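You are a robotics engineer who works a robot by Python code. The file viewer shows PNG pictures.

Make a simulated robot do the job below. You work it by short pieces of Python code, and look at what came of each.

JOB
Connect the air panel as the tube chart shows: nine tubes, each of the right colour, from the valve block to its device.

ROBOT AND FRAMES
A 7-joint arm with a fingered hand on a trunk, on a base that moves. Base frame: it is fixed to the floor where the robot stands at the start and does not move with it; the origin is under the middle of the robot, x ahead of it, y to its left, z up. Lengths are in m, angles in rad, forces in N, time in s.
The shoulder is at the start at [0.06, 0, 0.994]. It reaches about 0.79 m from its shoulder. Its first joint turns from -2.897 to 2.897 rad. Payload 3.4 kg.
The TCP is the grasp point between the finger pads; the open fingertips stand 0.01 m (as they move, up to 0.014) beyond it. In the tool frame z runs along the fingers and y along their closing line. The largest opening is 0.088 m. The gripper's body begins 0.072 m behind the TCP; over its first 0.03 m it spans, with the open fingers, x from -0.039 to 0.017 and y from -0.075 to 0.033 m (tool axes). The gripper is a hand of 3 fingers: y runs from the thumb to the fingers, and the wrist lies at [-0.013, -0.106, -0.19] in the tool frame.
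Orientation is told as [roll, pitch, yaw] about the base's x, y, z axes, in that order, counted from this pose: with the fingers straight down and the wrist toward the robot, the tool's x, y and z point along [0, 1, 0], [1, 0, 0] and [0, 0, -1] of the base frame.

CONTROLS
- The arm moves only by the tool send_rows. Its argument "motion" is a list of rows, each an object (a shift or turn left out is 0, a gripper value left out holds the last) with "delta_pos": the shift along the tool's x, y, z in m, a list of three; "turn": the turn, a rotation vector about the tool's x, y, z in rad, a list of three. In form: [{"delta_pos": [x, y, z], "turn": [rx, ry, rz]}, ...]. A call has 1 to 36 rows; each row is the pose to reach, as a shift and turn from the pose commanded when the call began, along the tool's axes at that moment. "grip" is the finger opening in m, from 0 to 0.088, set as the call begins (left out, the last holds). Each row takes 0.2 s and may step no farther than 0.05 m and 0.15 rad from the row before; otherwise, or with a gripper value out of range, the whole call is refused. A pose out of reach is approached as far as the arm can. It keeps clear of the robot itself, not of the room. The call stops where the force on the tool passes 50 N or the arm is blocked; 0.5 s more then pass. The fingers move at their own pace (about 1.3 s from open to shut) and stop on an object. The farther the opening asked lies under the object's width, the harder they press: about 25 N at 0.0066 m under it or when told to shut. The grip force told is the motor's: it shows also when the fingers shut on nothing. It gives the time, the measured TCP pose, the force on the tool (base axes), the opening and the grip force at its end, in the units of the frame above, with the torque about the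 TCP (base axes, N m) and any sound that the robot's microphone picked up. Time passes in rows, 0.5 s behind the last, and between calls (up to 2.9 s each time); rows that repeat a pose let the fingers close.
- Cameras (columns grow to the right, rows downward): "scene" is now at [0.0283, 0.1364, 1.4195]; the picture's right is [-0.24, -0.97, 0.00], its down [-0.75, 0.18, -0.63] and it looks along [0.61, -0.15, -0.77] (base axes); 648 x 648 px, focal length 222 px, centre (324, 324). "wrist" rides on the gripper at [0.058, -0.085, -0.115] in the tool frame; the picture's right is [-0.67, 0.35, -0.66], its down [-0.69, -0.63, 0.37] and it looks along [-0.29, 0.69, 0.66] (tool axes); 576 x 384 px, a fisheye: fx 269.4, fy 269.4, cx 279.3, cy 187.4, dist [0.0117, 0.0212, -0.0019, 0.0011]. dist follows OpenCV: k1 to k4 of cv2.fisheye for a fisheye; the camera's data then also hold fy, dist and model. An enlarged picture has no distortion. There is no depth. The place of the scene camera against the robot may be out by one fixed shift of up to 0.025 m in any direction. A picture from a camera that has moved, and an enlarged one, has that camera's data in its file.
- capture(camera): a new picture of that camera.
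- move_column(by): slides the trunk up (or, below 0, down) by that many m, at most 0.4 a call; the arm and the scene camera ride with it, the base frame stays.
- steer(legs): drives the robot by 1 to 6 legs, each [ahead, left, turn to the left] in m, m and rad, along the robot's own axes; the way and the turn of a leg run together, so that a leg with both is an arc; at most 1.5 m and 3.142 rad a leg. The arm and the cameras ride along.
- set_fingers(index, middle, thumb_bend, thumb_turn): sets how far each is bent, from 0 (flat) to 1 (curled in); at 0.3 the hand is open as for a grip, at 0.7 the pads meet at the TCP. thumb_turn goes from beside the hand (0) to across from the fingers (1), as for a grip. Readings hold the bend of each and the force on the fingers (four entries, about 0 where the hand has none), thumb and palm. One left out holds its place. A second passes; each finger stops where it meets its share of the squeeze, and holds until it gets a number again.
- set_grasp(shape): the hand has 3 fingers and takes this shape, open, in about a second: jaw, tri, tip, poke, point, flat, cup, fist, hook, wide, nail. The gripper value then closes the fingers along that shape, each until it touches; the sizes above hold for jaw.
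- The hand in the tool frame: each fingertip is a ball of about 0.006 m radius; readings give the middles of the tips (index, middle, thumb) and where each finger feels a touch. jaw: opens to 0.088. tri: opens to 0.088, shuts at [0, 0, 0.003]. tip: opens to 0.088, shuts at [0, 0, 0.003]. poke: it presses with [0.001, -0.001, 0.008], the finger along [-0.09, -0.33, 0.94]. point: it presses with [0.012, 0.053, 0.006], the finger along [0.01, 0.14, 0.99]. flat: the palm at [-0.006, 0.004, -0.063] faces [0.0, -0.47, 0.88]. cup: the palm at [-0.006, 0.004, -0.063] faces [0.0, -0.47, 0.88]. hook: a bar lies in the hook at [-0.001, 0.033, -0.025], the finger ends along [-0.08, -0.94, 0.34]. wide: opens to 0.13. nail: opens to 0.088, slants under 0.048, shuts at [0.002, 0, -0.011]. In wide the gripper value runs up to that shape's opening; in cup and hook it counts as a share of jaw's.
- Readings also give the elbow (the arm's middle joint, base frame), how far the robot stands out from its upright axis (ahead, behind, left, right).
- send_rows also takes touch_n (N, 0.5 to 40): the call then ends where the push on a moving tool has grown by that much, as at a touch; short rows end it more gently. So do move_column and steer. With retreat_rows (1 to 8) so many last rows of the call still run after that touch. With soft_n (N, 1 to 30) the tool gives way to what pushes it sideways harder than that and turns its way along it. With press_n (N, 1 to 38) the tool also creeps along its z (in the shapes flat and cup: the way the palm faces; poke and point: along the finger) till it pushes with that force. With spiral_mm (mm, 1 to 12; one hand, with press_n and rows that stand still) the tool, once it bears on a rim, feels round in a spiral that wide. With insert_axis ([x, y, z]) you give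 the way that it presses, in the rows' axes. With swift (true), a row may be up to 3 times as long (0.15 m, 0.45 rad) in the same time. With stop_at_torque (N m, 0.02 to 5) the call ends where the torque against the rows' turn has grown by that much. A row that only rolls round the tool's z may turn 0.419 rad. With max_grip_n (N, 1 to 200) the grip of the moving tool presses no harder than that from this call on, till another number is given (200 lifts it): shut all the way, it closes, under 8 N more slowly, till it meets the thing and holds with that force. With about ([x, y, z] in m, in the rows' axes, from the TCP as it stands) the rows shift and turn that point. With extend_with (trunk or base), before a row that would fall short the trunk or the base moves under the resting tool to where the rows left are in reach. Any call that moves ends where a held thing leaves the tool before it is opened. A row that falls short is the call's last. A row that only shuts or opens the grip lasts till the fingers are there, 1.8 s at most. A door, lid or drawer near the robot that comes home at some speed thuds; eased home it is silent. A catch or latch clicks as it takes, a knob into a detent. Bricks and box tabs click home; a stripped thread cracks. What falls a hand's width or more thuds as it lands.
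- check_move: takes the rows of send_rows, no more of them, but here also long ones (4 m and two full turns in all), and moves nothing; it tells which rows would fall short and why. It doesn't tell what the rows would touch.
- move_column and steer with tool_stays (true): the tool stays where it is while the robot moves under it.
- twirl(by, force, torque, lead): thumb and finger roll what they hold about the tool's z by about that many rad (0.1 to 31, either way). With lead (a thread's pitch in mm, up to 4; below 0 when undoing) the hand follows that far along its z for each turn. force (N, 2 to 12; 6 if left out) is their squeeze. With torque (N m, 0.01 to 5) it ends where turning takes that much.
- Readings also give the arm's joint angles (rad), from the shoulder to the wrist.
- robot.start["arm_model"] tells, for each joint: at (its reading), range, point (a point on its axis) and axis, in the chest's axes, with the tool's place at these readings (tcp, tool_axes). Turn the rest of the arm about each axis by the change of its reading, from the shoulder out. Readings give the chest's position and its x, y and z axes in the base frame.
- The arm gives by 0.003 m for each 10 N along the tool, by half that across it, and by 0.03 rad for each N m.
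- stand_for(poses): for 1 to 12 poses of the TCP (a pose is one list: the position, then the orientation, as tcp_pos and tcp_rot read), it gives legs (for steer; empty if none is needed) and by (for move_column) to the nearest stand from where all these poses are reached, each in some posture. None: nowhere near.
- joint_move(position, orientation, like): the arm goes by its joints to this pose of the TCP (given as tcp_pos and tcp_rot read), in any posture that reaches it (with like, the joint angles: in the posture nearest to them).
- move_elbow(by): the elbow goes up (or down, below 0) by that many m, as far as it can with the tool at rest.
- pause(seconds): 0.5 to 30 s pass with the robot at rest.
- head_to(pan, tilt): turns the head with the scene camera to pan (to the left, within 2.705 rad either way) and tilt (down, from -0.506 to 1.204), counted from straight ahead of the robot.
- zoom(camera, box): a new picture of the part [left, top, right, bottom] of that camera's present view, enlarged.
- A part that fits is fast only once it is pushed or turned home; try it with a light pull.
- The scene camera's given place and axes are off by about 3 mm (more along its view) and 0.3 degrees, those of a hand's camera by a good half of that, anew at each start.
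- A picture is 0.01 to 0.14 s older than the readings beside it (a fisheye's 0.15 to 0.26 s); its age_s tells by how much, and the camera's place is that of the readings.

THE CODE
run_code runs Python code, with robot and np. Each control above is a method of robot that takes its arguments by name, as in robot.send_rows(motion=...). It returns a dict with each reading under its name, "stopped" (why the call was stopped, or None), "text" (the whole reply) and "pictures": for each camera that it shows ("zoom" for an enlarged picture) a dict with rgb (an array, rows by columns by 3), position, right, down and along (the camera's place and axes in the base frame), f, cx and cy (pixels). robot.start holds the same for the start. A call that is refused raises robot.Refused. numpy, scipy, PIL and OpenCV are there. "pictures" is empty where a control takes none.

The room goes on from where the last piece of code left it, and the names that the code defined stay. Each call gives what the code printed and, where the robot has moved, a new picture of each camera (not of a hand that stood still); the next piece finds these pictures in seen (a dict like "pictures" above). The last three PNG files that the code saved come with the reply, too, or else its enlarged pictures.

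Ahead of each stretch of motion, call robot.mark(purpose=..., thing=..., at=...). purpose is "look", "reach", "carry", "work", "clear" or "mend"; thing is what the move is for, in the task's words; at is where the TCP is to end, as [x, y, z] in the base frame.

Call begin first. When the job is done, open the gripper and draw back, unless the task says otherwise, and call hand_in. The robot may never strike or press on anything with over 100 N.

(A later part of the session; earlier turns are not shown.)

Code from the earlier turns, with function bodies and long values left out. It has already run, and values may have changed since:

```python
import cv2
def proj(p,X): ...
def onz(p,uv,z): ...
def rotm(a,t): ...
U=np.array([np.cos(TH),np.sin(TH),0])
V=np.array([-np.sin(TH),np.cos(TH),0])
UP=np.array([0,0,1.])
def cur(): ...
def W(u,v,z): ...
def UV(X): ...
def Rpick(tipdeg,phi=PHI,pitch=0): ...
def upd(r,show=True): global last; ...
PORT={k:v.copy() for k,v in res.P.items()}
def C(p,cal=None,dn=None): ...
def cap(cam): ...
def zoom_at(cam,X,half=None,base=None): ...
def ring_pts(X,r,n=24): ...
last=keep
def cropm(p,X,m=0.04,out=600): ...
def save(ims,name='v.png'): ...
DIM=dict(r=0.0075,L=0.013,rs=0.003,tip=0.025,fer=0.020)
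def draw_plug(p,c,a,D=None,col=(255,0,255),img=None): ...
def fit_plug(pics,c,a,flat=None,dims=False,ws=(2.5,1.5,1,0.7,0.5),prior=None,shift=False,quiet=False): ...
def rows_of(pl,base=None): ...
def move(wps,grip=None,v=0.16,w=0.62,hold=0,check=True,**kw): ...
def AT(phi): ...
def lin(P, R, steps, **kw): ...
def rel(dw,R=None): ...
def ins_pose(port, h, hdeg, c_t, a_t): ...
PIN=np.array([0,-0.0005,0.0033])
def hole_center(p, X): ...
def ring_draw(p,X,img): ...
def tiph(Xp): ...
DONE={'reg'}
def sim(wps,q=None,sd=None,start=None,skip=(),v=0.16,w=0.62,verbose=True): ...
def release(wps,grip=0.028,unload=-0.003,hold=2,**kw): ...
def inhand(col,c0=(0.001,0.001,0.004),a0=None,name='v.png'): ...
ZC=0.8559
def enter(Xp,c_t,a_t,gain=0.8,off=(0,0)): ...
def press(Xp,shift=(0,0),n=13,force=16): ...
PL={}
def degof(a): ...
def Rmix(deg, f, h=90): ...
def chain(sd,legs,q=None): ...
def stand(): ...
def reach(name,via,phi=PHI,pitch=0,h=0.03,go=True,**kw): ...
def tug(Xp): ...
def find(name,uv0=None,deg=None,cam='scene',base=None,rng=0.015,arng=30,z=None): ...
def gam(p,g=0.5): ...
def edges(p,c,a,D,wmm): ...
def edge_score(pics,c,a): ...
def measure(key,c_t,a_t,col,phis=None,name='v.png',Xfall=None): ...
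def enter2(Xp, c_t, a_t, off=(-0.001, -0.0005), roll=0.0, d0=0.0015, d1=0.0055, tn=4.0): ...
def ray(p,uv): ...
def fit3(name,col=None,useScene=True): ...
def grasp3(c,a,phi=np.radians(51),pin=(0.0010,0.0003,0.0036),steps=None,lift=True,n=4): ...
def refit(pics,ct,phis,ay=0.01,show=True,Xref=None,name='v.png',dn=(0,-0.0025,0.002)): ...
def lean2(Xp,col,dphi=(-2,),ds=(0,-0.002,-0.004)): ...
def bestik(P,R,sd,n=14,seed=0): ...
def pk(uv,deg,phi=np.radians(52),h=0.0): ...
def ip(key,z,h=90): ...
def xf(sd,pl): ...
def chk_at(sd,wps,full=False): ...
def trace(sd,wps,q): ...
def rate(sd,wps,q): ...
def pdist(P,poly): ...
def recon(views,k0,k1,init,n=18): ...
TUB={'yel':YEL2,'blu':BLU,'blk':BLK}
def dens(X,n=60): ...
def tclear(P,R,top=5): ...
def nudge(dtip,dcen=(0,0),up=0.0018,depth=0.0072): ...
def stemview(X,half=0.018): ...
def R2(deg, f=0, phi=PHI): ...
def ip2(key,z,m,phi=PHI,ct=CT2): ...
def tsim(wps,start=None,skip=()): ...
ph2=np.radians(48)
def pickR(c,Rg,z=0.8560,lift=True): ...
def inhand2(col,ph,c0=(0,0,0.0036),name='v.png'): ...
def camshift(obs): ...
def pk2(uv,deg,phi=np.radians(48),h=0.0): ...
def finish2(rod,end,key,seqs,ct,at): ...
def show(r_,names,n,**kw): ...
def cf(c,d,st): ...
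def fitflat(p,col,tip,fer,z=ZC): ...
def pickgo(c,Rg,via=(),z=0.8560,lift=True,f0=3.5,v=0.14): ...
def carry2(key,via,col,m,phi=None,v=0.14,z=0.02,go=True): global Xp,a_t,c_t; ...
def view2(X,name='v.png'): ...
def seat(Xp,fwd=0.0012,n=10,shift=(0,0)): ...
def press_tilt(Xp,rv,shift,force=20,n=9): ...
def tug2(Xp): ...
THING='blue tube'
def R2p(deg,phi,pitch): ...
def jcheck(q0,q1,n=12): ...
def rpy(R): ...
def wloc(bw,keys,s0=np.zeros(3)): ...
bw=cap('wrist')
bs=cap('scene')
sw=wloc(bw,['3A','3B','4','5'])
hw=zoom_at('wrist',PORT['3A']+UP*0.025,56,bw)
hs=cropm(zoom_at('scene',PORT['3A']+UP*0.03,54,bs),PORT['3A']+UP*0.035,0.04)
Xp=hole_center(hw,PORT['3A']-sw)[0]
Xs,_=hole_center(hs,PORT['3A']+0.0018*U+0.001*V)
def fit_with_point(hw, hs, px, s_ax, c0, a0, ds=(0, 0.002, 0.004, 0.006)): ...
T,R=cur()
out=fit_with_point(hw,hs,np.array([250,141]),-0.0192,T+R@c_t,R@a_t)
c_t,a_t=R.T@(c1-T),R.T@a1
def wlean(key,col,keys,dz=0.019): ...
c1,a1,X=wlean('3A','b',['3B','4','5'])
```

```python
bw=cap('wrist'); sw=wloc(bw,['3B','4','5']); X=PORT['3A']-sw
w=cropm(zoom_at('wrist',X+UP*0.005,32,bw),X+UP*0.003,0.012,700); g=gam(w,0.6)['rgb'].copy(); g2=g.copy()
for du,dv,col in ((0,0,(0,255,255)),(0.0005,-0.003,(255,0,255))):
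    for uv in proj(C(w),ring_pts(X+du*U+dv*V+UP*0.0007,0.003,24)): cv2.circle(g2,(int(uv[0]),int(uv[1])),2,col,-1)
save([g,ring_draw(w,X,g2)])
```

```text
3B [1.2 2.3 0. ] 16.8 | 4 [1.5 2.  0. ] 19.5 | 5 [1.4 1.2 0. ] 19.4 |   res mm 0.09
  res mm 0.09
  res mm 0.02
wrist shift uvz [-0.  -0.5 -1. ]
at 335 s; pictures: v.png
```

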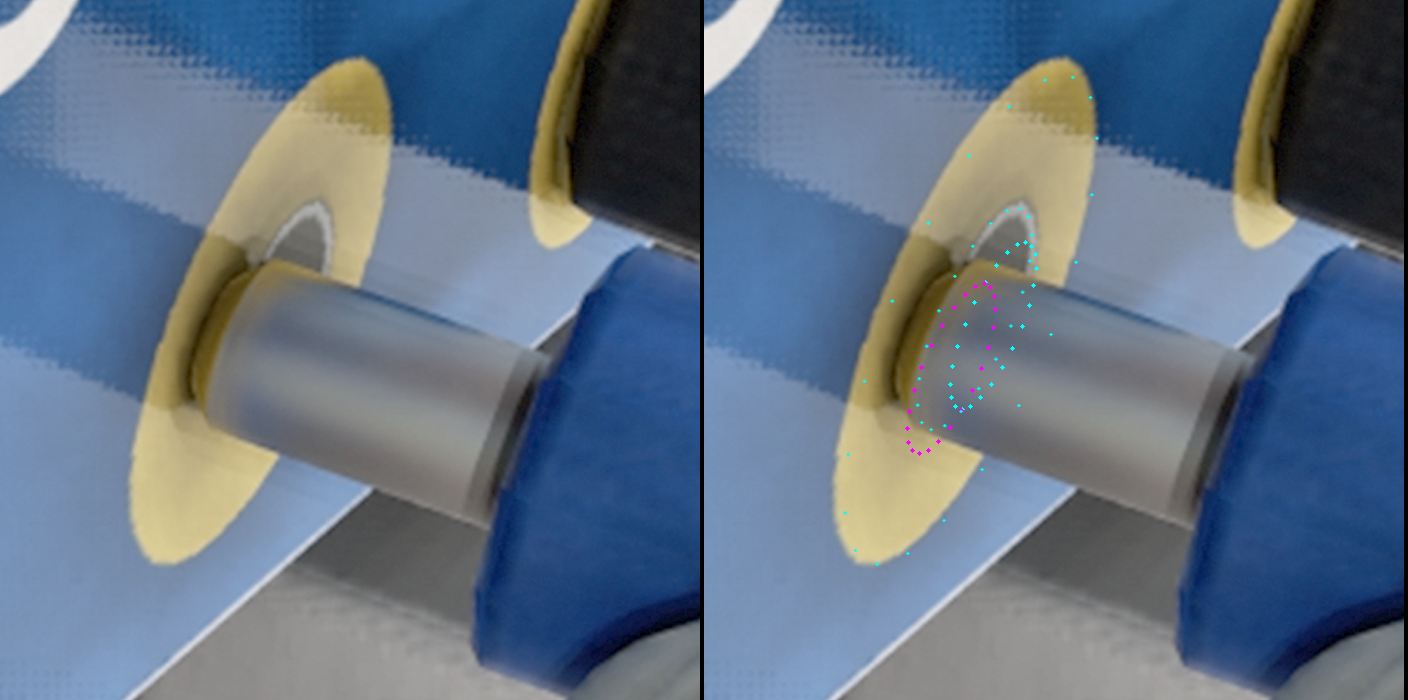

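```python
Xr=onz(C(w),(261,311),X[2]); St=onz(C(w),(243,345),X[2]+0.0007); off=UV(St)-UV(Xr); print(np.round(off*1000,1))
T,R=cur(); Xp=Xr
cen=np.array([0.0003,-0.0008])   # barrel centre over the hole, from the fit and the scene picture
r=nudge((-off[0],-off[1]),dcen=(-cen[0],-cen[1]))
c1,a1,X=wlean('3A','b',['3B','4','5'])
```

```text
[-0.  -2.8  0.7]
t 338.0 stop: stopped in row 10: the force on the tool changed by as much as was asked; the commanded pose now lies on the row's line, as far along as the tool got | uvz [ 0.2695 -0.2229  0.9127] rot [-0.963 -0.067  2.209] F [0.1, 1.5, 1.1] T [0.03, -0.01, 0.03] w 0.0056 gf 10.1
   q [ 0.65  0.62  0.79  1.66  0.92  0.9  -3.01] elb [-0.08 -0.46  1.15] {'touch': [[0.0017, 0.0064, 0.0037], None, [0.0016, -0.0087, 0.0033]], "joints allow a turn about the tool's z of": [1.222, -2.269], 'stopped in row 10': "the force on the tool changed by as much as was asked; the commanded pose now lies on the row's line, as far along as the tool got"}
tip mm [-1.   2.4 -5.5] [11.0, 0.0, 0.0, 0.0, 9.8, 0.0]
3B [2.2 2.6 0. ] 12.0 | 4 [2.3 1.7 0. ] 13.3 | 5 [2.  0.6 0. ] 18.4 |   res mm 0.02
  res mm 0.06
  res mm 0.06
wrist shift uvz [-0.1  0.5 -1. ]
centre-port [-1.3  0.  19. ] tip [-0.9 -1.3 -5.6] tilt [ 0.9 -3. ] score 70 c_t [-0.0004 -0.0015  0.0046]
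at 338 s; pictures: scene, wrist, v.png
```

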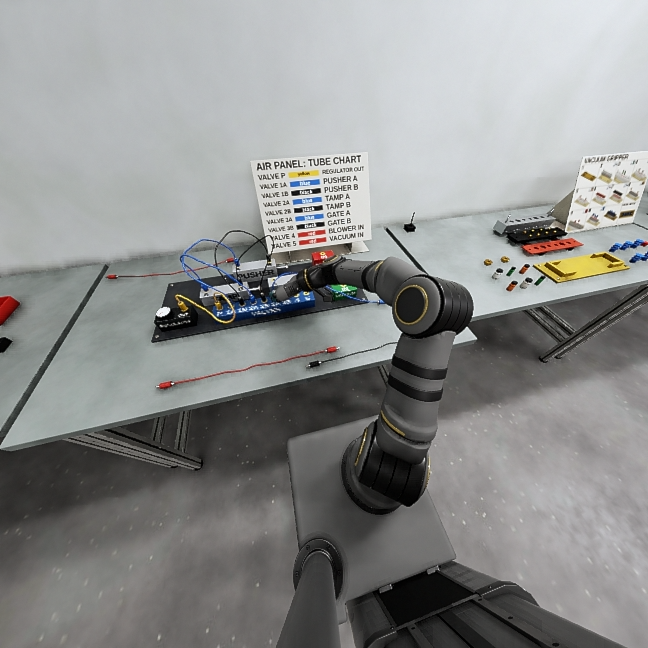

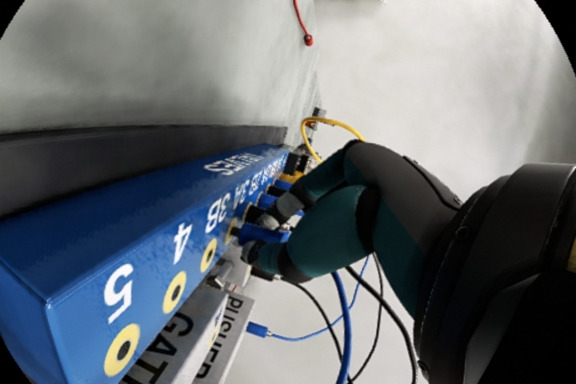

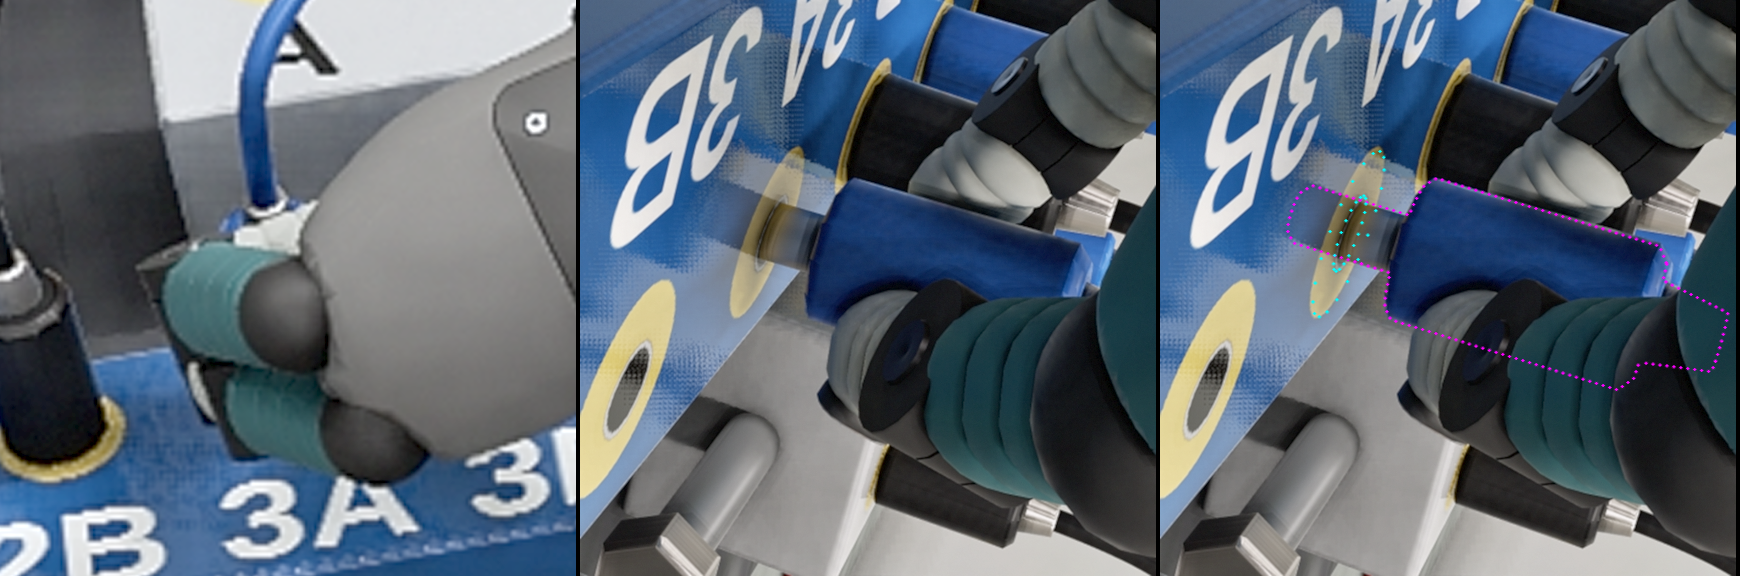

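```python
bs=cap('scene'); q=cropm(zoom_at('scene',X,54,bs),X+UP*0.02+V*0.012,0.04,700); save([gam(q,0.6)])
so=0.0018*U+0.0009*V
for h in (0.030,0.031,0.032): print(h,'2B',np.round(proj(C(q),PORT['2B']+so+UP*h),1),'3A',np.round(proj(C(q),PORT['3A']+so+UP*(h+0.0062)),1))
print('du',np.round(proj(C(q),PORT['3A']+0.001*U)-proj(C(q),PORT['3A']),2),'dv',np.round(proj(C(q),PORT['3A']+0.001*V)-proj(C(q),PORT['3A']),2))
```

```text
0.03 2B [120.  315.7] 3A [415.6 223.7]
0.031 2B [118.1 309.1] 3A [413.9 217. ]
0.032 2B [116.1 302.4] 3A [412.3 210.2]
du [-0.92 -5.82] dv [-8.62  1.48]
at 338 s; pictures: v.png
```

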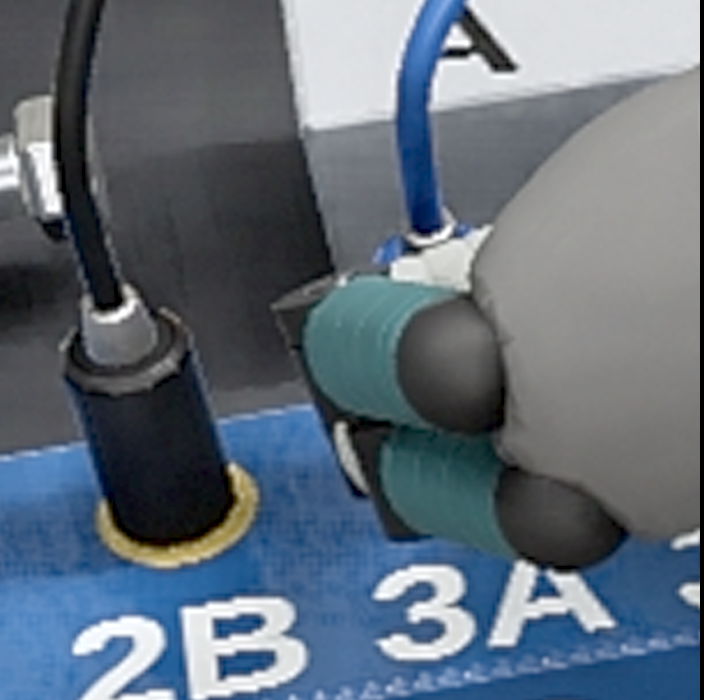

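```python
def upright(Xp,top_du,top_dv,h=0.041,frac=0.55,grip=24):
    # the ferrule is off by (top_du, top_dv) at height h over the stem's pivot: bring it over the hole
    T,R=cur(); d=-(top_du*U+top_dv*V)/h; ang=np.linalg.norm(d); ax=np.cross(UP,d/ang); piv=Xp-UP*0.003; Cc=T+R@c_t; hc=(Cc-piv)[2]; pl=[]
    for f in (0.6,1,1):
        Ri=rotm(ax,ang*frac*f)@R; pl.append((Cc+d*hc*f-Ri@c_t,Ri))
    r=upd(robot.send_rows(motion=rows_of(pl),grip=0.0,max_grip_n=grip)); print(r['finger forces']); return r
r=upright(Xp,-0.0032,-0.0018)
r=press(Xp,n=11,force=17)
if 'heard' in r: r=tug2(Xp)
q,w=view2(Xp)
```

```text
t 339.0 stop: None | uvz [ 0.2708 -0.2204  0.9125] rot [-0.917 -0.068  2.205] F [0.0, -0.7, 0.9] T [0.01, -0.02, 0.0] w 0.0059 gf 11.1
   q [ 0.61  0.62  0.76  1.62  0.87  0.92 -2.93] elb [-0.08 -0.45  1.15] {'touch': [[0.002, 0.005, 0.0047], None, [0.0017, -0.0086, 0.0029]], "joints allow a turn about the tool's z of": [0.698, -2.094]}
[11.9, 0.1, 0.0, 0.1, 11.9, 0.0]
t 341.5 stop: None | uvz [ 0.2685 -0.2218  0.9034] rot [-0.924 -0.07   2.201] F [0.4, -0.6, 13.8] T [0.09, 0.0, -0.02] w 0.0042 gf 24.0
   q [ 0.62  0.64  0.76  1.64  0.88  0.9  -2.96] elb [-0.08 -0.46  1.14] {'mean force': [-0.49, -0.35, 9.37], 'touch': [[0.0003, 0.0057, 0.004], None, [-0.0015, -0.0077, 0.0013]], "joints allow a turn about the tool's z of": [1.222, -2.094], 'heard': 'snap'}
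tip mm [ -2.9   3.1 -14.9] [23.4, 0.0, 0.1, 0.0, 24.1, 0.0]
t 342.8 stop: None | uvz [ 0.2712 -0.2208  0.9064] rot [-0.916 -0.069  2.205] F [-0.7, 0.6, -1.5] T [-0.06, 0.01, 0.04] w 0.0043 gf 23.4
   q [ 0.61  0.63  0.76  1.63  0.87  0.91 -2.94] elb [-0.08 -0.46  1.15] {'touch': [[0.0009, 0.0059, 0.0044], None, [0.0027, -0.0086, 0.0033]], "joints allow a turn about the tool's z of": [0.873, -2.094]}
tip mm [ -0.3   4.  -11.9] [19.0, 0.0, 0.0, 0.0, 18.5, 0.0]
at 343 s; pictures: scene, wrist, v.png
```

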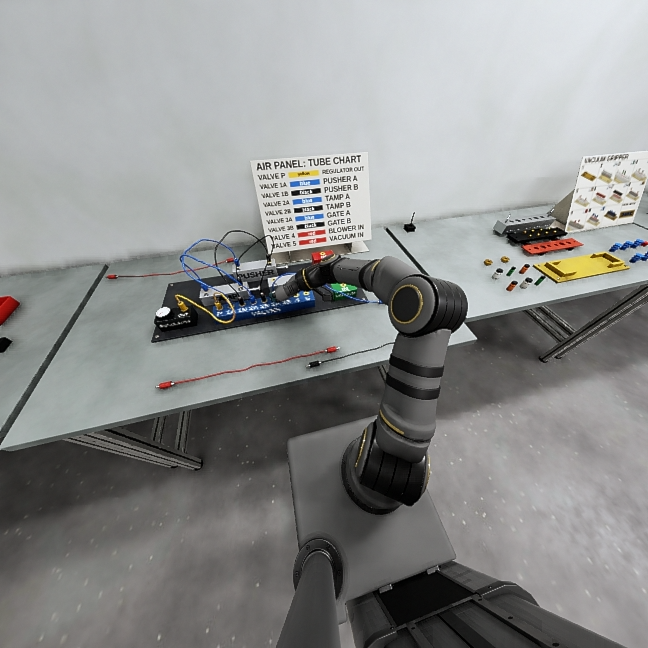

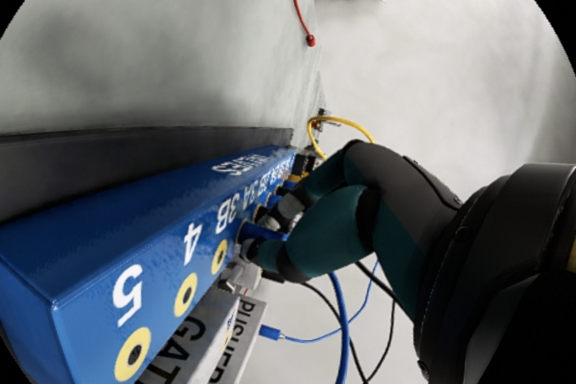

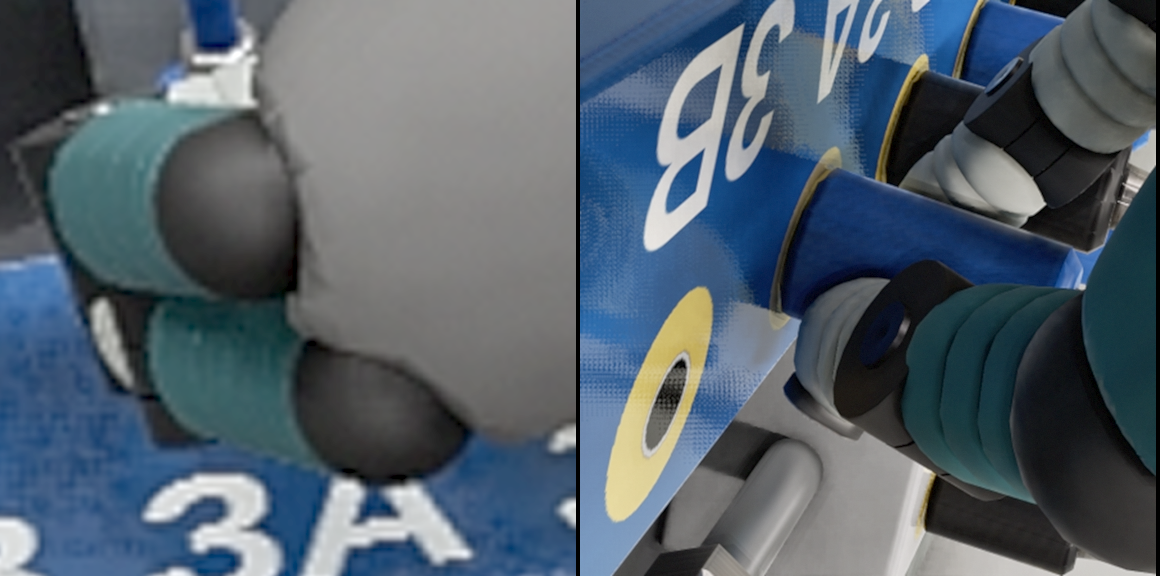

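```python
def tug2(Xp):
    fz=last['contact_force'][2]; d=0.00055*(fz+7.0)
    r=upd(robot.send_rows(motion=[rel(UP*d*f) for f in (0.35,0.7,1,1)])); print('tip mm',np.round(tiph(Xp)*1000,1),r['finger forces']); return r
DONE.add('3A'); r=release(None,grip=0.026,unload=-0.001)
bs=cap('scene'); bw=cap('wrist'); z=zoom_at('scene',W(0.24,-0.48,0.88),70,bs); save([gam(z,0.7)])
```

```text
t 344.4 stop: None | uvz [ 0.2453 -0.2363  0.9416] rot [-0.919 -0.069  2.203] F [0.1, -0.2, 0.0] T [0.0, 0.01, 0.01] w 0.0261 gf 0.1
   q [ 0.72  0.48  0.8   1.72  0.92  0.99 -2.93] elb [-0.11 -0.45  1.17] {"joints allow a turn about the tool's z of": [1.745, -2.094]}
at 344 s; pictures: scene, wrist, v.png
```

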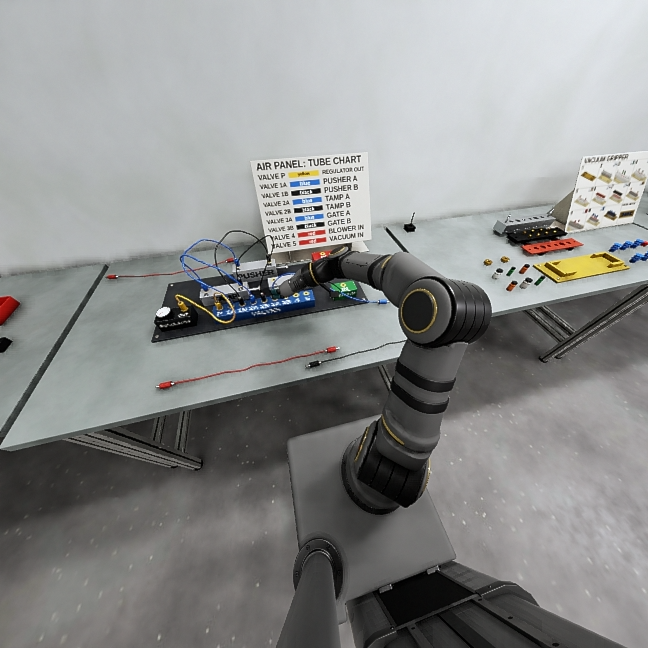

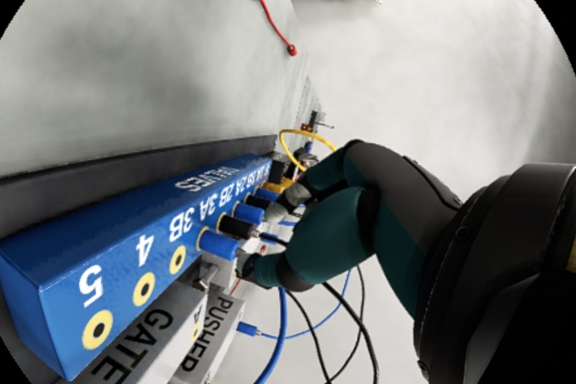

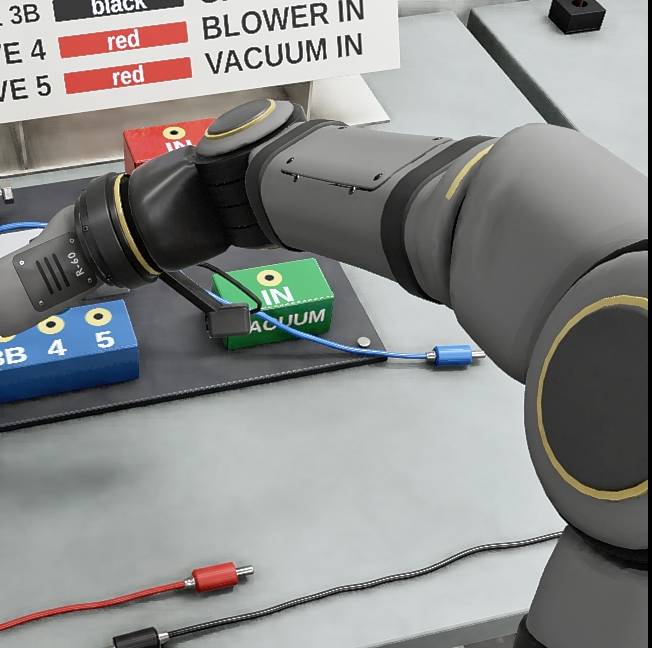

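```python
X0=UV(onz(C(z),(454,355),ZC)); im=find('b2R',X0[:2],-100,base=bs,rng=0.01,arng=18); save([im]); c,a=PL['b2R']
TUB['b2']=np.array([(0.275,-0.2215,0.924),(0.285,-0.23,0.955),(0.31,-0.28,0.975),(0.31,-0.35,0.95),(0.27,-0.41,0.905),(0.24,-0.46,0.87),(0.215,-0.52,0.858),(0.208,-0.555,0.856)])
via=[(W(.19,-.31,.99),R2(185,.75,ph2)),(W(.17,-.45,1.0),R2(120,.3,ph2)),(W(.195,-.565,.94),Rmix(-98,.15))]
ph1=np.radians(51); Rg=Rpick(degof(a),ph1); Pg=c-Rg@PIN
via2=[(W(.27,-.49,1.0),Rmix(-97,.45)),(W(.355,-.35,0.995),Rmix(-89,.92)),(W(.364,-.262,.957),Rmix(-86,1))]
q=chain(stand(),[('reach',via+[(Pg+UP*0.03,Rg),(Pg,Rg)]),('gA',[(Pg+UP*0.032,Rg)]+via2+[ip('gA',0.02,94),ip('gA',-0.012,94)])])
tsim(via+[(Pg+UP*0.03,Rg)]); tsim(via2+[ip('gA',0.02,94)],start=(Pg+UP*0.032,Rg),skip=('b2',))
```

```text
b2R 0.91 fit c [ 0.2087 -0.5712  0.8559] a [-0.1808 -0.9835 -0.    ] deg -100.4 n [[('b', 105), ('s', 32), ('f', 13)]] cost 2.0  
reach    sim rows 29 err 0.0001 margin 0.09 maxdq 0.39 q [ 0.34  0.28  0.18  2.   -1.46  0.57  0.94] [('index-plate', 23), ('palm-vac', 29), ('thumb-plate', 30), ('thumb-plug3A', 43), ('index-plug3A', 43)]
gA       sim rows 21 err 0.0000 margin 0.57 maxdq 0.35 q [ 0.51  0.92  0.78  1.24  0.58  0.61 -0.27] [('index-gate', 13), ('thumb-gate', 13), ('mid-gate', 15), ('index-plate', 27), ('thumb-plate', 33)]
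   tubes [('thumb-b2', 34), ('index-b2', 38), ('index-k1', 54), ('mid-b2', 58)]
   tubes [('index-blk', 53), ('cam-k1', 55), ('thumb-k1', 60), ('palm-k1', 63)]
at 344 s; pictures: v.png
```

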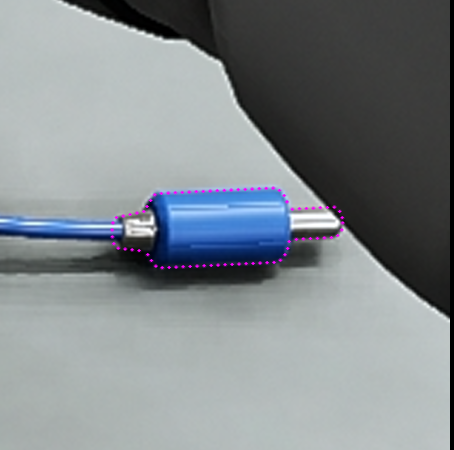

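```python
cS=c.copy(); r=reach('b2R',via,phi=ph1,w=0.68)
```

```text
sim rows 26 err 0.0001 margin 0.09 maxdq 0.41 q [ 0.37  0.22  0.21  1.97 -1.31  0.59  0.78] [('thumb-plug3A', 44), ('index-plate', 44), ('index-plug3A', 45), ('thumb-plate', 48), ('index-vac', 48)]
26 rows: every row is in reach
t 350.1 stop: None | uvz [ 0.2115 -0.5693  0.8904] rot [-0.687 -0.003 -0.072] F [0.4, -0.4, -0.4] T [0.02, -0.01, 0.01] w 0.0259 gf 0.1
   q [ 0.45  0.23  0.3   1.96 -1.34  0.61  0.78] elb [-0.14 -0.41  1.2 ] {'mean force': [0.18, -0.12, 0.32], "joints allow a turn about the tool's z of": [2.618, -2.269]}
   err mm [1.8 0.2 1.9] rad 0.0072
b2R 0.76 fit c [ 0.2076 -0.5732  0.8559] a [-0.181  -0.9835  0.0001] deg -100.4 n [[('b', 91), ('s', 19), ('f', 9)]] cost 2.6
at 350 s; pictures: scene, wrist, v.png
```

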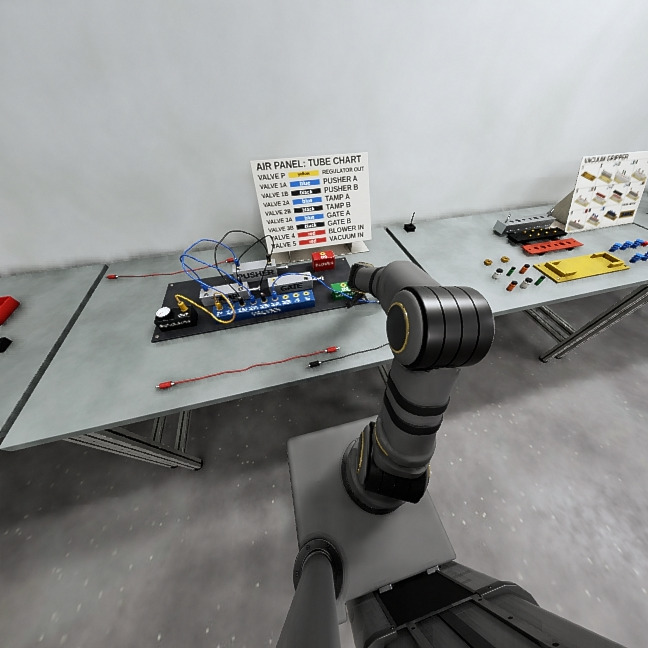

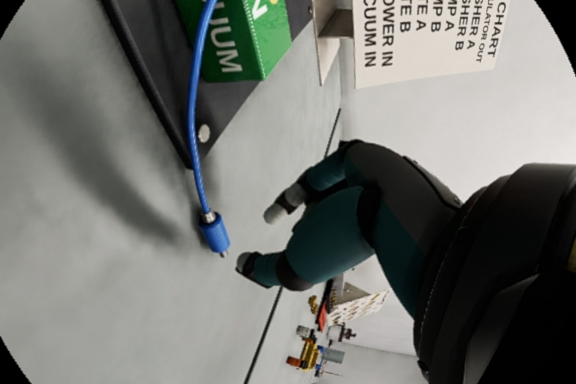

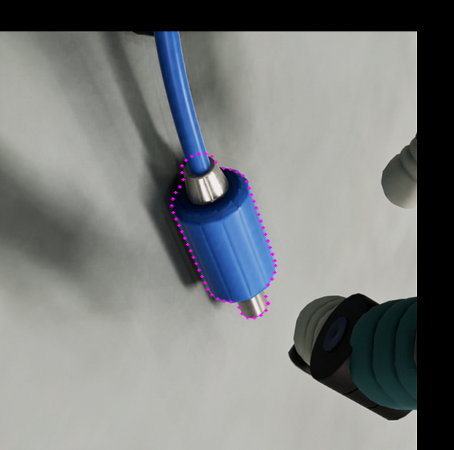

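```python
c,a=PL['b2R']; c=(c+cS)/2; DEST=PORT['gA']+UP*0.015
def pickR(c,Rg,z=0.8560,lift=True,f0=3.0):
    Pg=c-Rg@PIN; Pg[2]=z-(Rg@PIN)[2]; h0=cur()[0][2]-Pg[2]
    r=lin(Pg,Rg,[UP*h for h in (h0*0.75,h0*0.45,h0*0.22,0.003,0.001,0)]); print(r['finger forces'])
    ff=r['finger forces'][0]+r['finger forces'][4]
    dz=float(np.clip((ff-f0)*0.0005,-0.0012,0.002))
    r=upd(robot.send_rows(motion=[rel(UP*dz)]*4,grip=0.0,max_grip_n=10)); print(r['finger forces'],r['fingertips'])
    gap=r['fingertips'][0][1]-r['fingertips'][2][1]; ok=gap>0.018 and min(r['finger forces'][0],r['finger forces'][4])>2.5
    if lift and ok:
        robot.mark(purpose='carry',thing=THING,at=[float(x) for x in DEST])
        r=upd(robot.send_rows(motion=[rel(UP*h) for h in (0.004,0.011,0.020,0.028,0.032)])); print(r['finger forces'],r['fingertips'])
    return r
r=pickR(c,Rpick(degof(a),ph1))
c_t,a_t=inhand('b',a0=AT(ph1))
```

```text
t 351.5 stop: None | uvz [ 0.208  -0.5697  0.8595] rot [-0.68   0.003 -0.078] F [-0.7, 0.0, 2.4] T [0.0, 0.02, -0.05] w 0.0257 gf 0.0
   q [ 0.43  0.29  0.27  1.99 -1.46  0.59  0.93] elb [-0.13 -0.41  1.19] {'touch': [[0.0025, 0.0199, 0.0099], None, [0.003, -0.0225, 0.0088]], "joints allow a turn about the tool's z of": [2.618, -0.175]}
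[1.8, 0.0, 0.1, 0.0, 0.7, 0.1]
t 352.9 stop: None | uvz [ 0.2083 -0.5701  0.8597] rot [-0.68  0.   -0.08] F [1.7, 0.2, 7.2] T [-0.07, -0.11, 0.02] w 0.0065 gf 9.8
   q [ 0.43  0.29  0.27  1.99 -1.47  0.59  0.94] elb [-0.13 -0.41  1.19] {'mean force': [1.72, 0.02, 5.76], 'touch': [[0.001, 0.0087, 0.007], None, [0.0001, -0.0083, 0.0023]], "joints allow a turn about the tool's z of": [2.618, -0.175]}
[15.3, 0.1, 0.1, 0.0, 9.3, 0.1] [[0.0001, 0.0101, 0.0034], [-0.0078, -0.0029, -0.0419], [-0.0005, -0.0121, 0.0018]]
t 354.6 stop: None | uvz [ 0.2076 -0.5709  0.8897] rot [-0.679  0.005 -0.079] F [-0.1, 0.2, -0.8] T [-0.01, 0.03, -0.02] w 0.007 gf 4.6
   q [ 0.45  0.23  0.29  1.96 -1.31  0.6   0.77] elb [-0.15 -0.41  1.19] {'touch': [[0.0005, 0.0062, 0.0033], None, [0.0002, -0.0081, 0.0026]], "joints allow a turn about the tool's z of": [2.618, -2.269]}
[4.8, 0.0, 0.0, 0.0, 4.8, 0.0] [[0.0005, 0.0106, 0.0041], [-0.0066, -0.0021, -0.0485], [-0.0004, -0.0128, 0.0022]]
in hand [0.0022 0.0001 0.0026] [-0.7267  0.0758  0.6828] n 0.0034 s -0.0003 phi 46.8
at 355 s; pictures: scene, wrist, v.png
```

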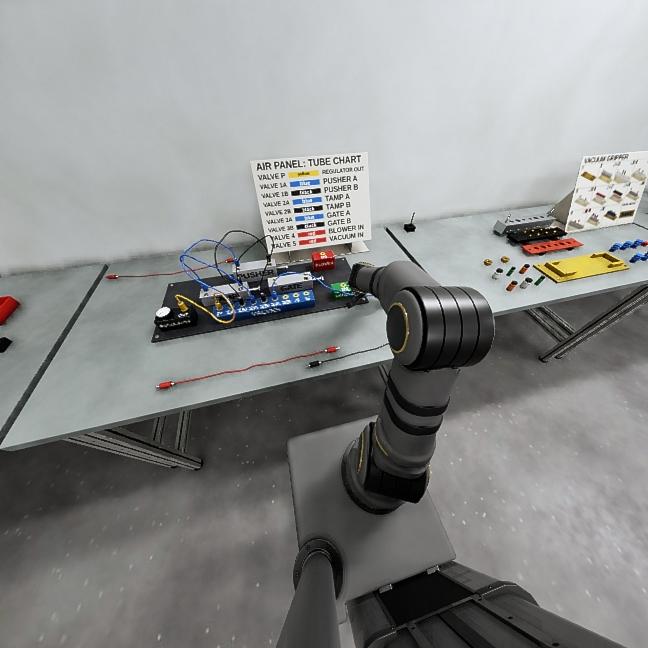

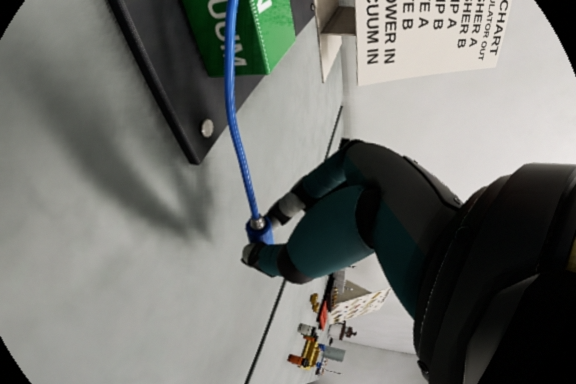

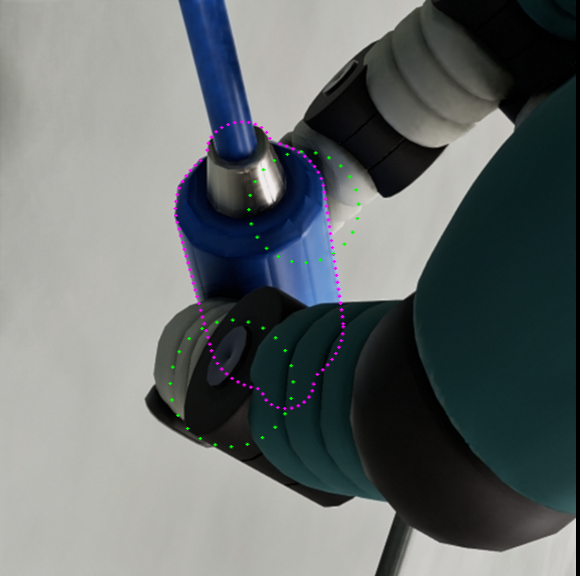

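```python
def carry1(key,via,col,h,phi=50,ay=-0.015,z=0.016,v=0.13,ct=None):
    global c_t,a_t,Xp
    ct=np.array([0.001,0.001,0.004]) if ct is None else ct; at=AT(np.radians(phi))+[0,ay,0]; at/=np.linalg.norm(at)
    Ph,Rh=ins_pose(PORT[key],z,h,ct,at); wps=list(via)+[(Ph,Rh)]; sim(wps,v=v)
    robot.mark(purpose='carry',thing=THING,at=[float(x) for x in Ph-UP*0.028])
    r=move(wps,hold=2,v=v)
    if r and not r['stopped']: c_t,a_t,Xp=measure(key,ct,at,col,phis=(phi-8,phi,phi+8))
    return r
r=carry1('gA',via2,'b',94,phi=49)
```

```text
sim rows 21 err 0.0000 margin 0.61 maxdq 0.27 q [ 0.5   0.84  0.8   1.22  0.4   0.6  -0.14] [('thumb-gate', 42), ('index-gate', 44), ('index-push', 45), ('index-plate', 50), ('thumb-plate', 53)]
21 rows: every row is in reach
t 359.4 stop: None | uvz [ 0.3608 -0.2296  0.9379] rot [ 0.856 -0.018  0.182] F [0.6, -0.3, -0.4] T [0.02, -0.02, -0.03] w 0.0079 gf 4.2
   q [ 0.51  0.86  0.83  1.22  0.36  0.59 -0.13] elb [-0.04 -0.46  1.1 ] {'mean force': [-0.2, 0.25, -0.5], 'touch': [[0.0, 0.0064, 0.0042], None, [0.0013, -0.0076, 0.0019]], "joints allow a turn about the tool's z of": [1.047, -1.047]}
   err mm [-1.4  1.4 -1.1] rad 0.0045
scene ring offset uv mm [1.8 0.7] score 10.3
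wrist ring offset uv mm [-0.4  0.6] score 12.5
   phi 47.1 ay 0.011 [-0.0008  0.0025  0.0036] score 91
   phi 46.9 ay 0.008 [-0.0007  0.0024  0.0034] score 94
   phi 46.8 ay 0.003 [-0.0006  0.0023  0.0033] score 100
tip-port mm [ 1.   0.3 14.2] centre [ 0.6 -0.6 38.9] tilt [1.  2.3]
at 359 s; pictures: scene, wrist, v.png
```

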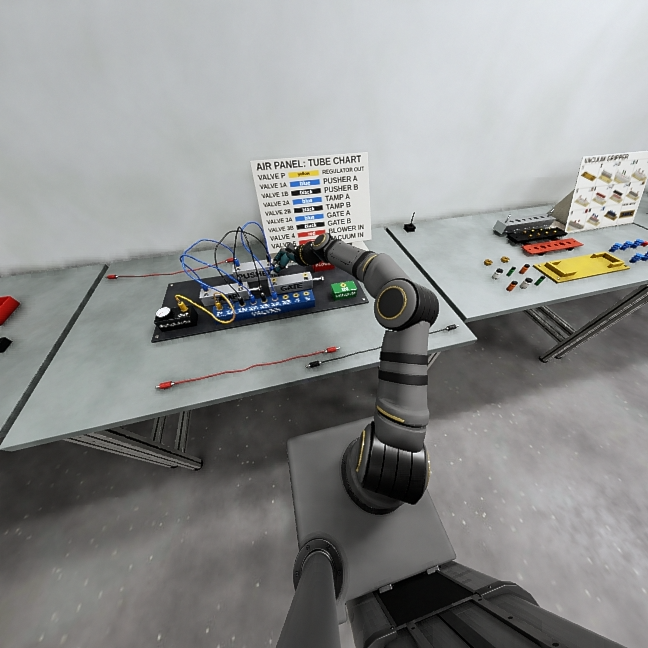

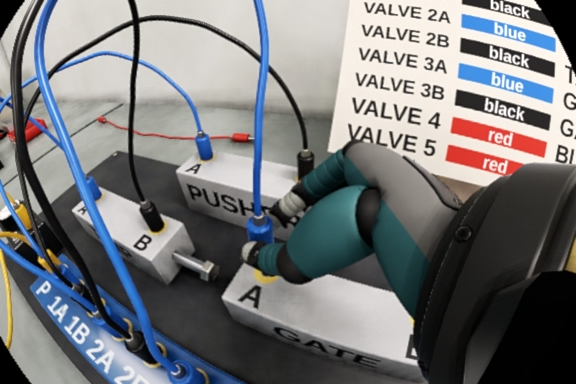

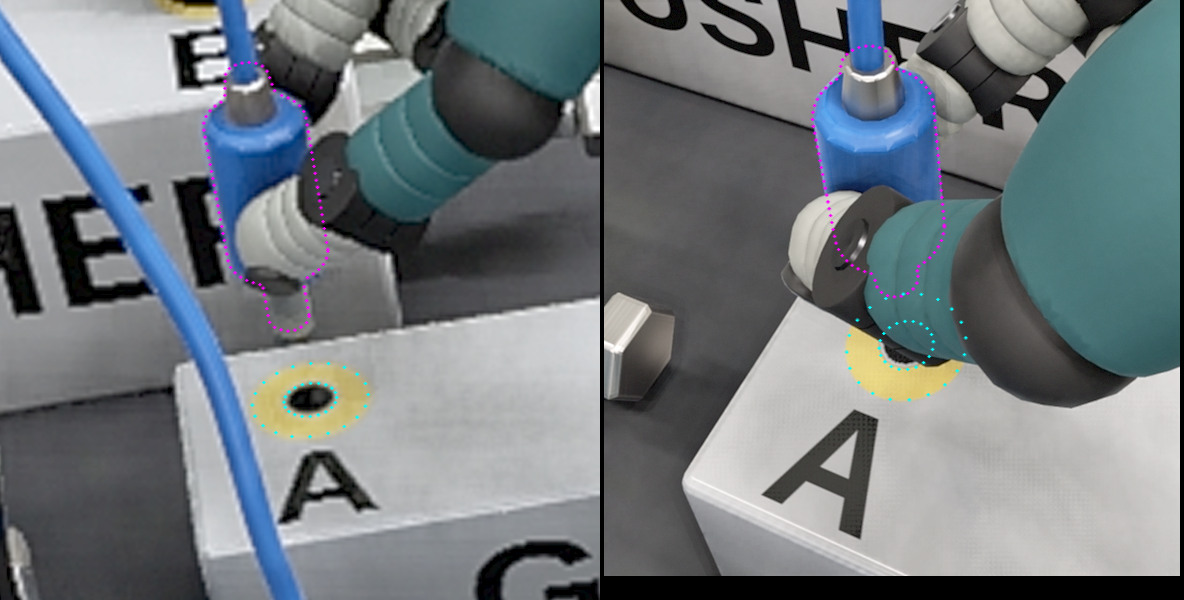

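```python
def tipfix(du,dv):
    global a_t
    T,R=cur(); a=R@a_t+(du*U+dv*V)/DIM['tip']; a_t=R.T@(a/np.linalg.norm(a))
tipfix(-0.0011,-0.0005)
r=enter(Xp,c_t,a_t,0.6,off=(0.0,-0.0002))
q=stemview(Xp,0.025)
```

```text
t 362.3 stop: None | uvz [ 0.3619 -0.2302  0.9176] rot [ 0.839 -0.034  0.183] F [0.3, 0.4, 3.6] T [0.04, -0.01, -0.05] w 0.0078 gf 10.2
   q [ 0.52  0.88  0.84  1.25  0.36  0.54 -0.18] elb [-0.03 -0.46  1.1 ] {'touch': [[0.0013, 0.0068, 0.0032], None, [0.0017, -0.0083, 0.0012]], "joints allow a turn about the tool's z of": [1.222, -1.047]}
tip mm [ 1.4 -1.2 -6.1] [8.8, 0.0, 0.1, 0.0, 8.8, 0.1]
at 362 s; pictures: scene, wrist, v.png
```

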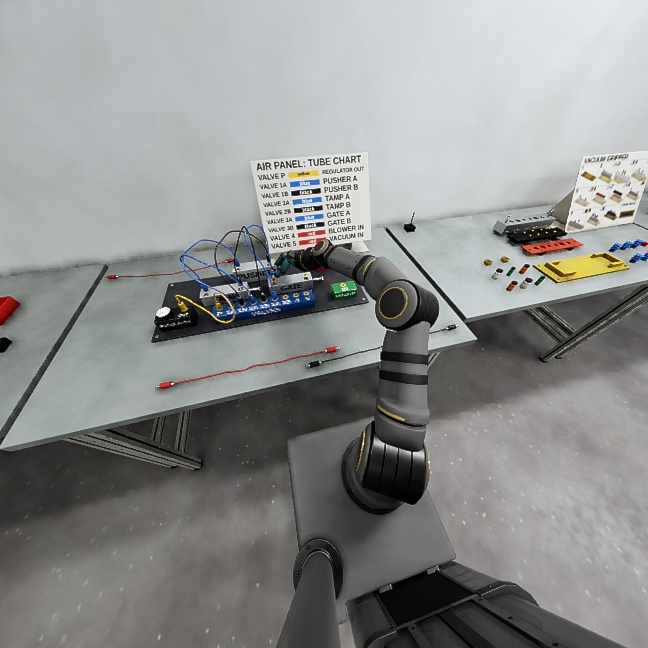

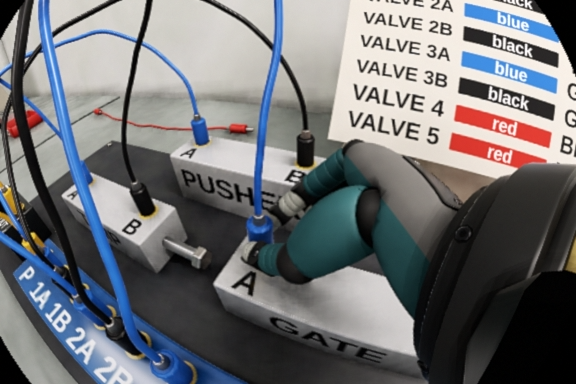

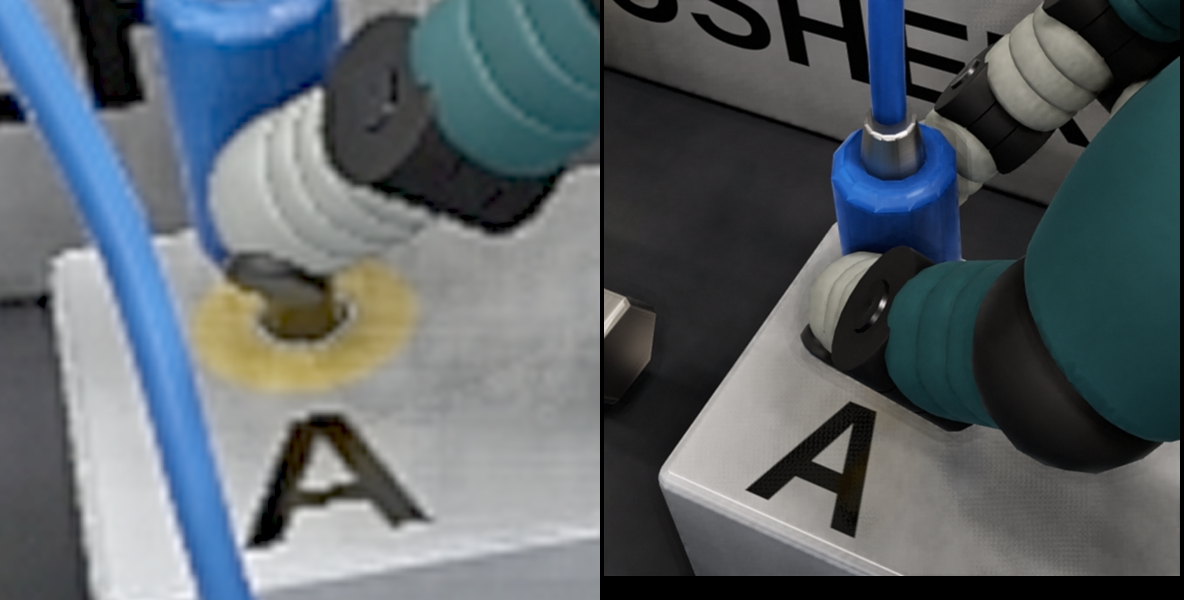

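```python
lean2.sh=Xp-(PORT['gA']+0.0018*U+0.0007*V)
ct,at=lean2(Xp,'b',dphi=(-2,2))
```

```text
phi 45.6 ay 0.033 [0.0028 0.001  0.0011] score 112
   phi 45.6 ay 0.033 [0.0029 0.001  0.0011] score 112
   phi 45.5 ay 0.034 [0.0028 0.001  0.0011] score 113
tip-port mm [ 1.8  0.5 -2.1] centre [ 0.2 -0.7 22.6] tilt [3.7 2.8]
at 362 s; pictures: v.png
```

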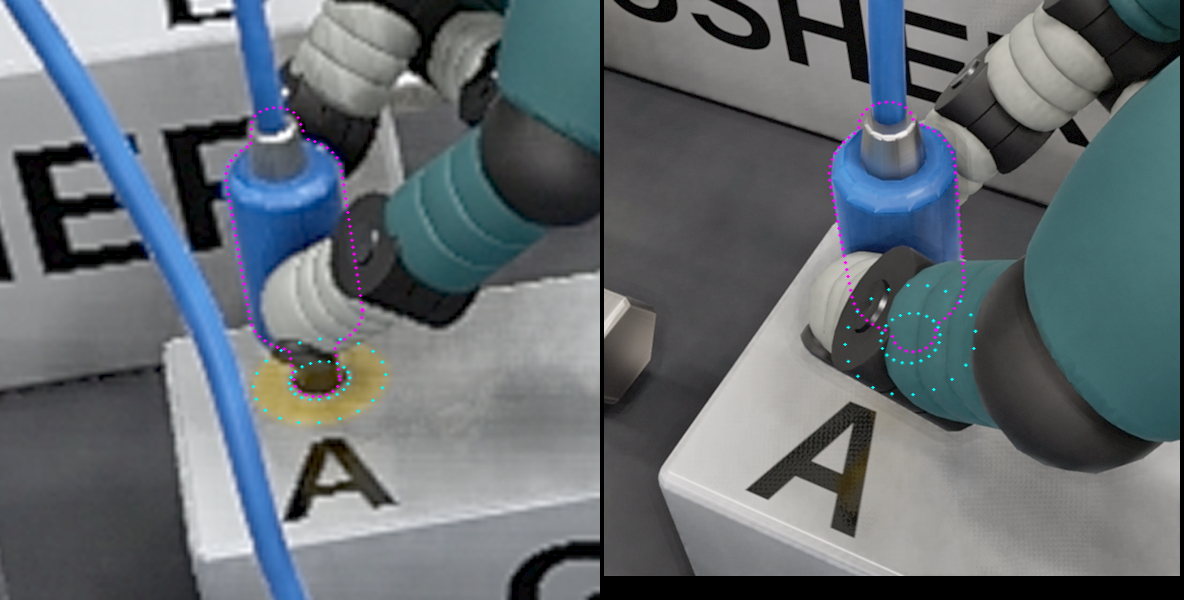

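```python
r=press(Xp,shift=(0.0,0.0006),n=12,force=17)
if 'heard' in r: r=tug2(Xp)
q=stemview(Xp,0.025)
```

```text
t 364.9 stop: None | uvz [ 0.361  -0.2288  0.9099] rot [ 0.848 -0.036  0.178] F [0.8, -0.3, 14.6] T [0.09, -0.02, -0.01] w 0.0063 gf 24.2
   q [ 0.53  0.91  0.85  1.27  0.37  0.51 -0.21] elb [-0.03 -0.47  1.09] {'mean force': [0.71, 0.15, 10.76], 'touch': [[0.0012, 0.0065, 0.004], None, [0.0024, -0.0076, 0.0019]], "joints allow a turn about the tool's z of": [1.222, -1.047], 'heard': 'snap'}
tip mm [  0.6   0.4 -13.8] [25.7, 0.0, 0.0, 0.1, 26.0, 0.0]
t 366.2 stop: None | uvz [ 0.362  -0.2285  0.912 ] rot [ 0.843 -0.029  0.183] F [-2.7, -1.0, -3.0] T [-0.04, 0.1, -0.02] w 0.0056 gf 24.1
   q [ 0.52  0.89  0.84  1.26  0.36  0.53 -0.19] elb [-0.03 -0.46  1.1 ] {'touch': [[0.0001, 0.0058, 0.004], None, [-0.0007, -0.0079, 0.0018]], "joints allow a turn about the tool's z of": [1.222, -1.047]}
tip mm [  1.5   0.6 -11.7] [20.4, 0.1, 0.0, 0.0, 22.6, 0.1]
at 366 s; pictures: scene, wrist, v.png
```

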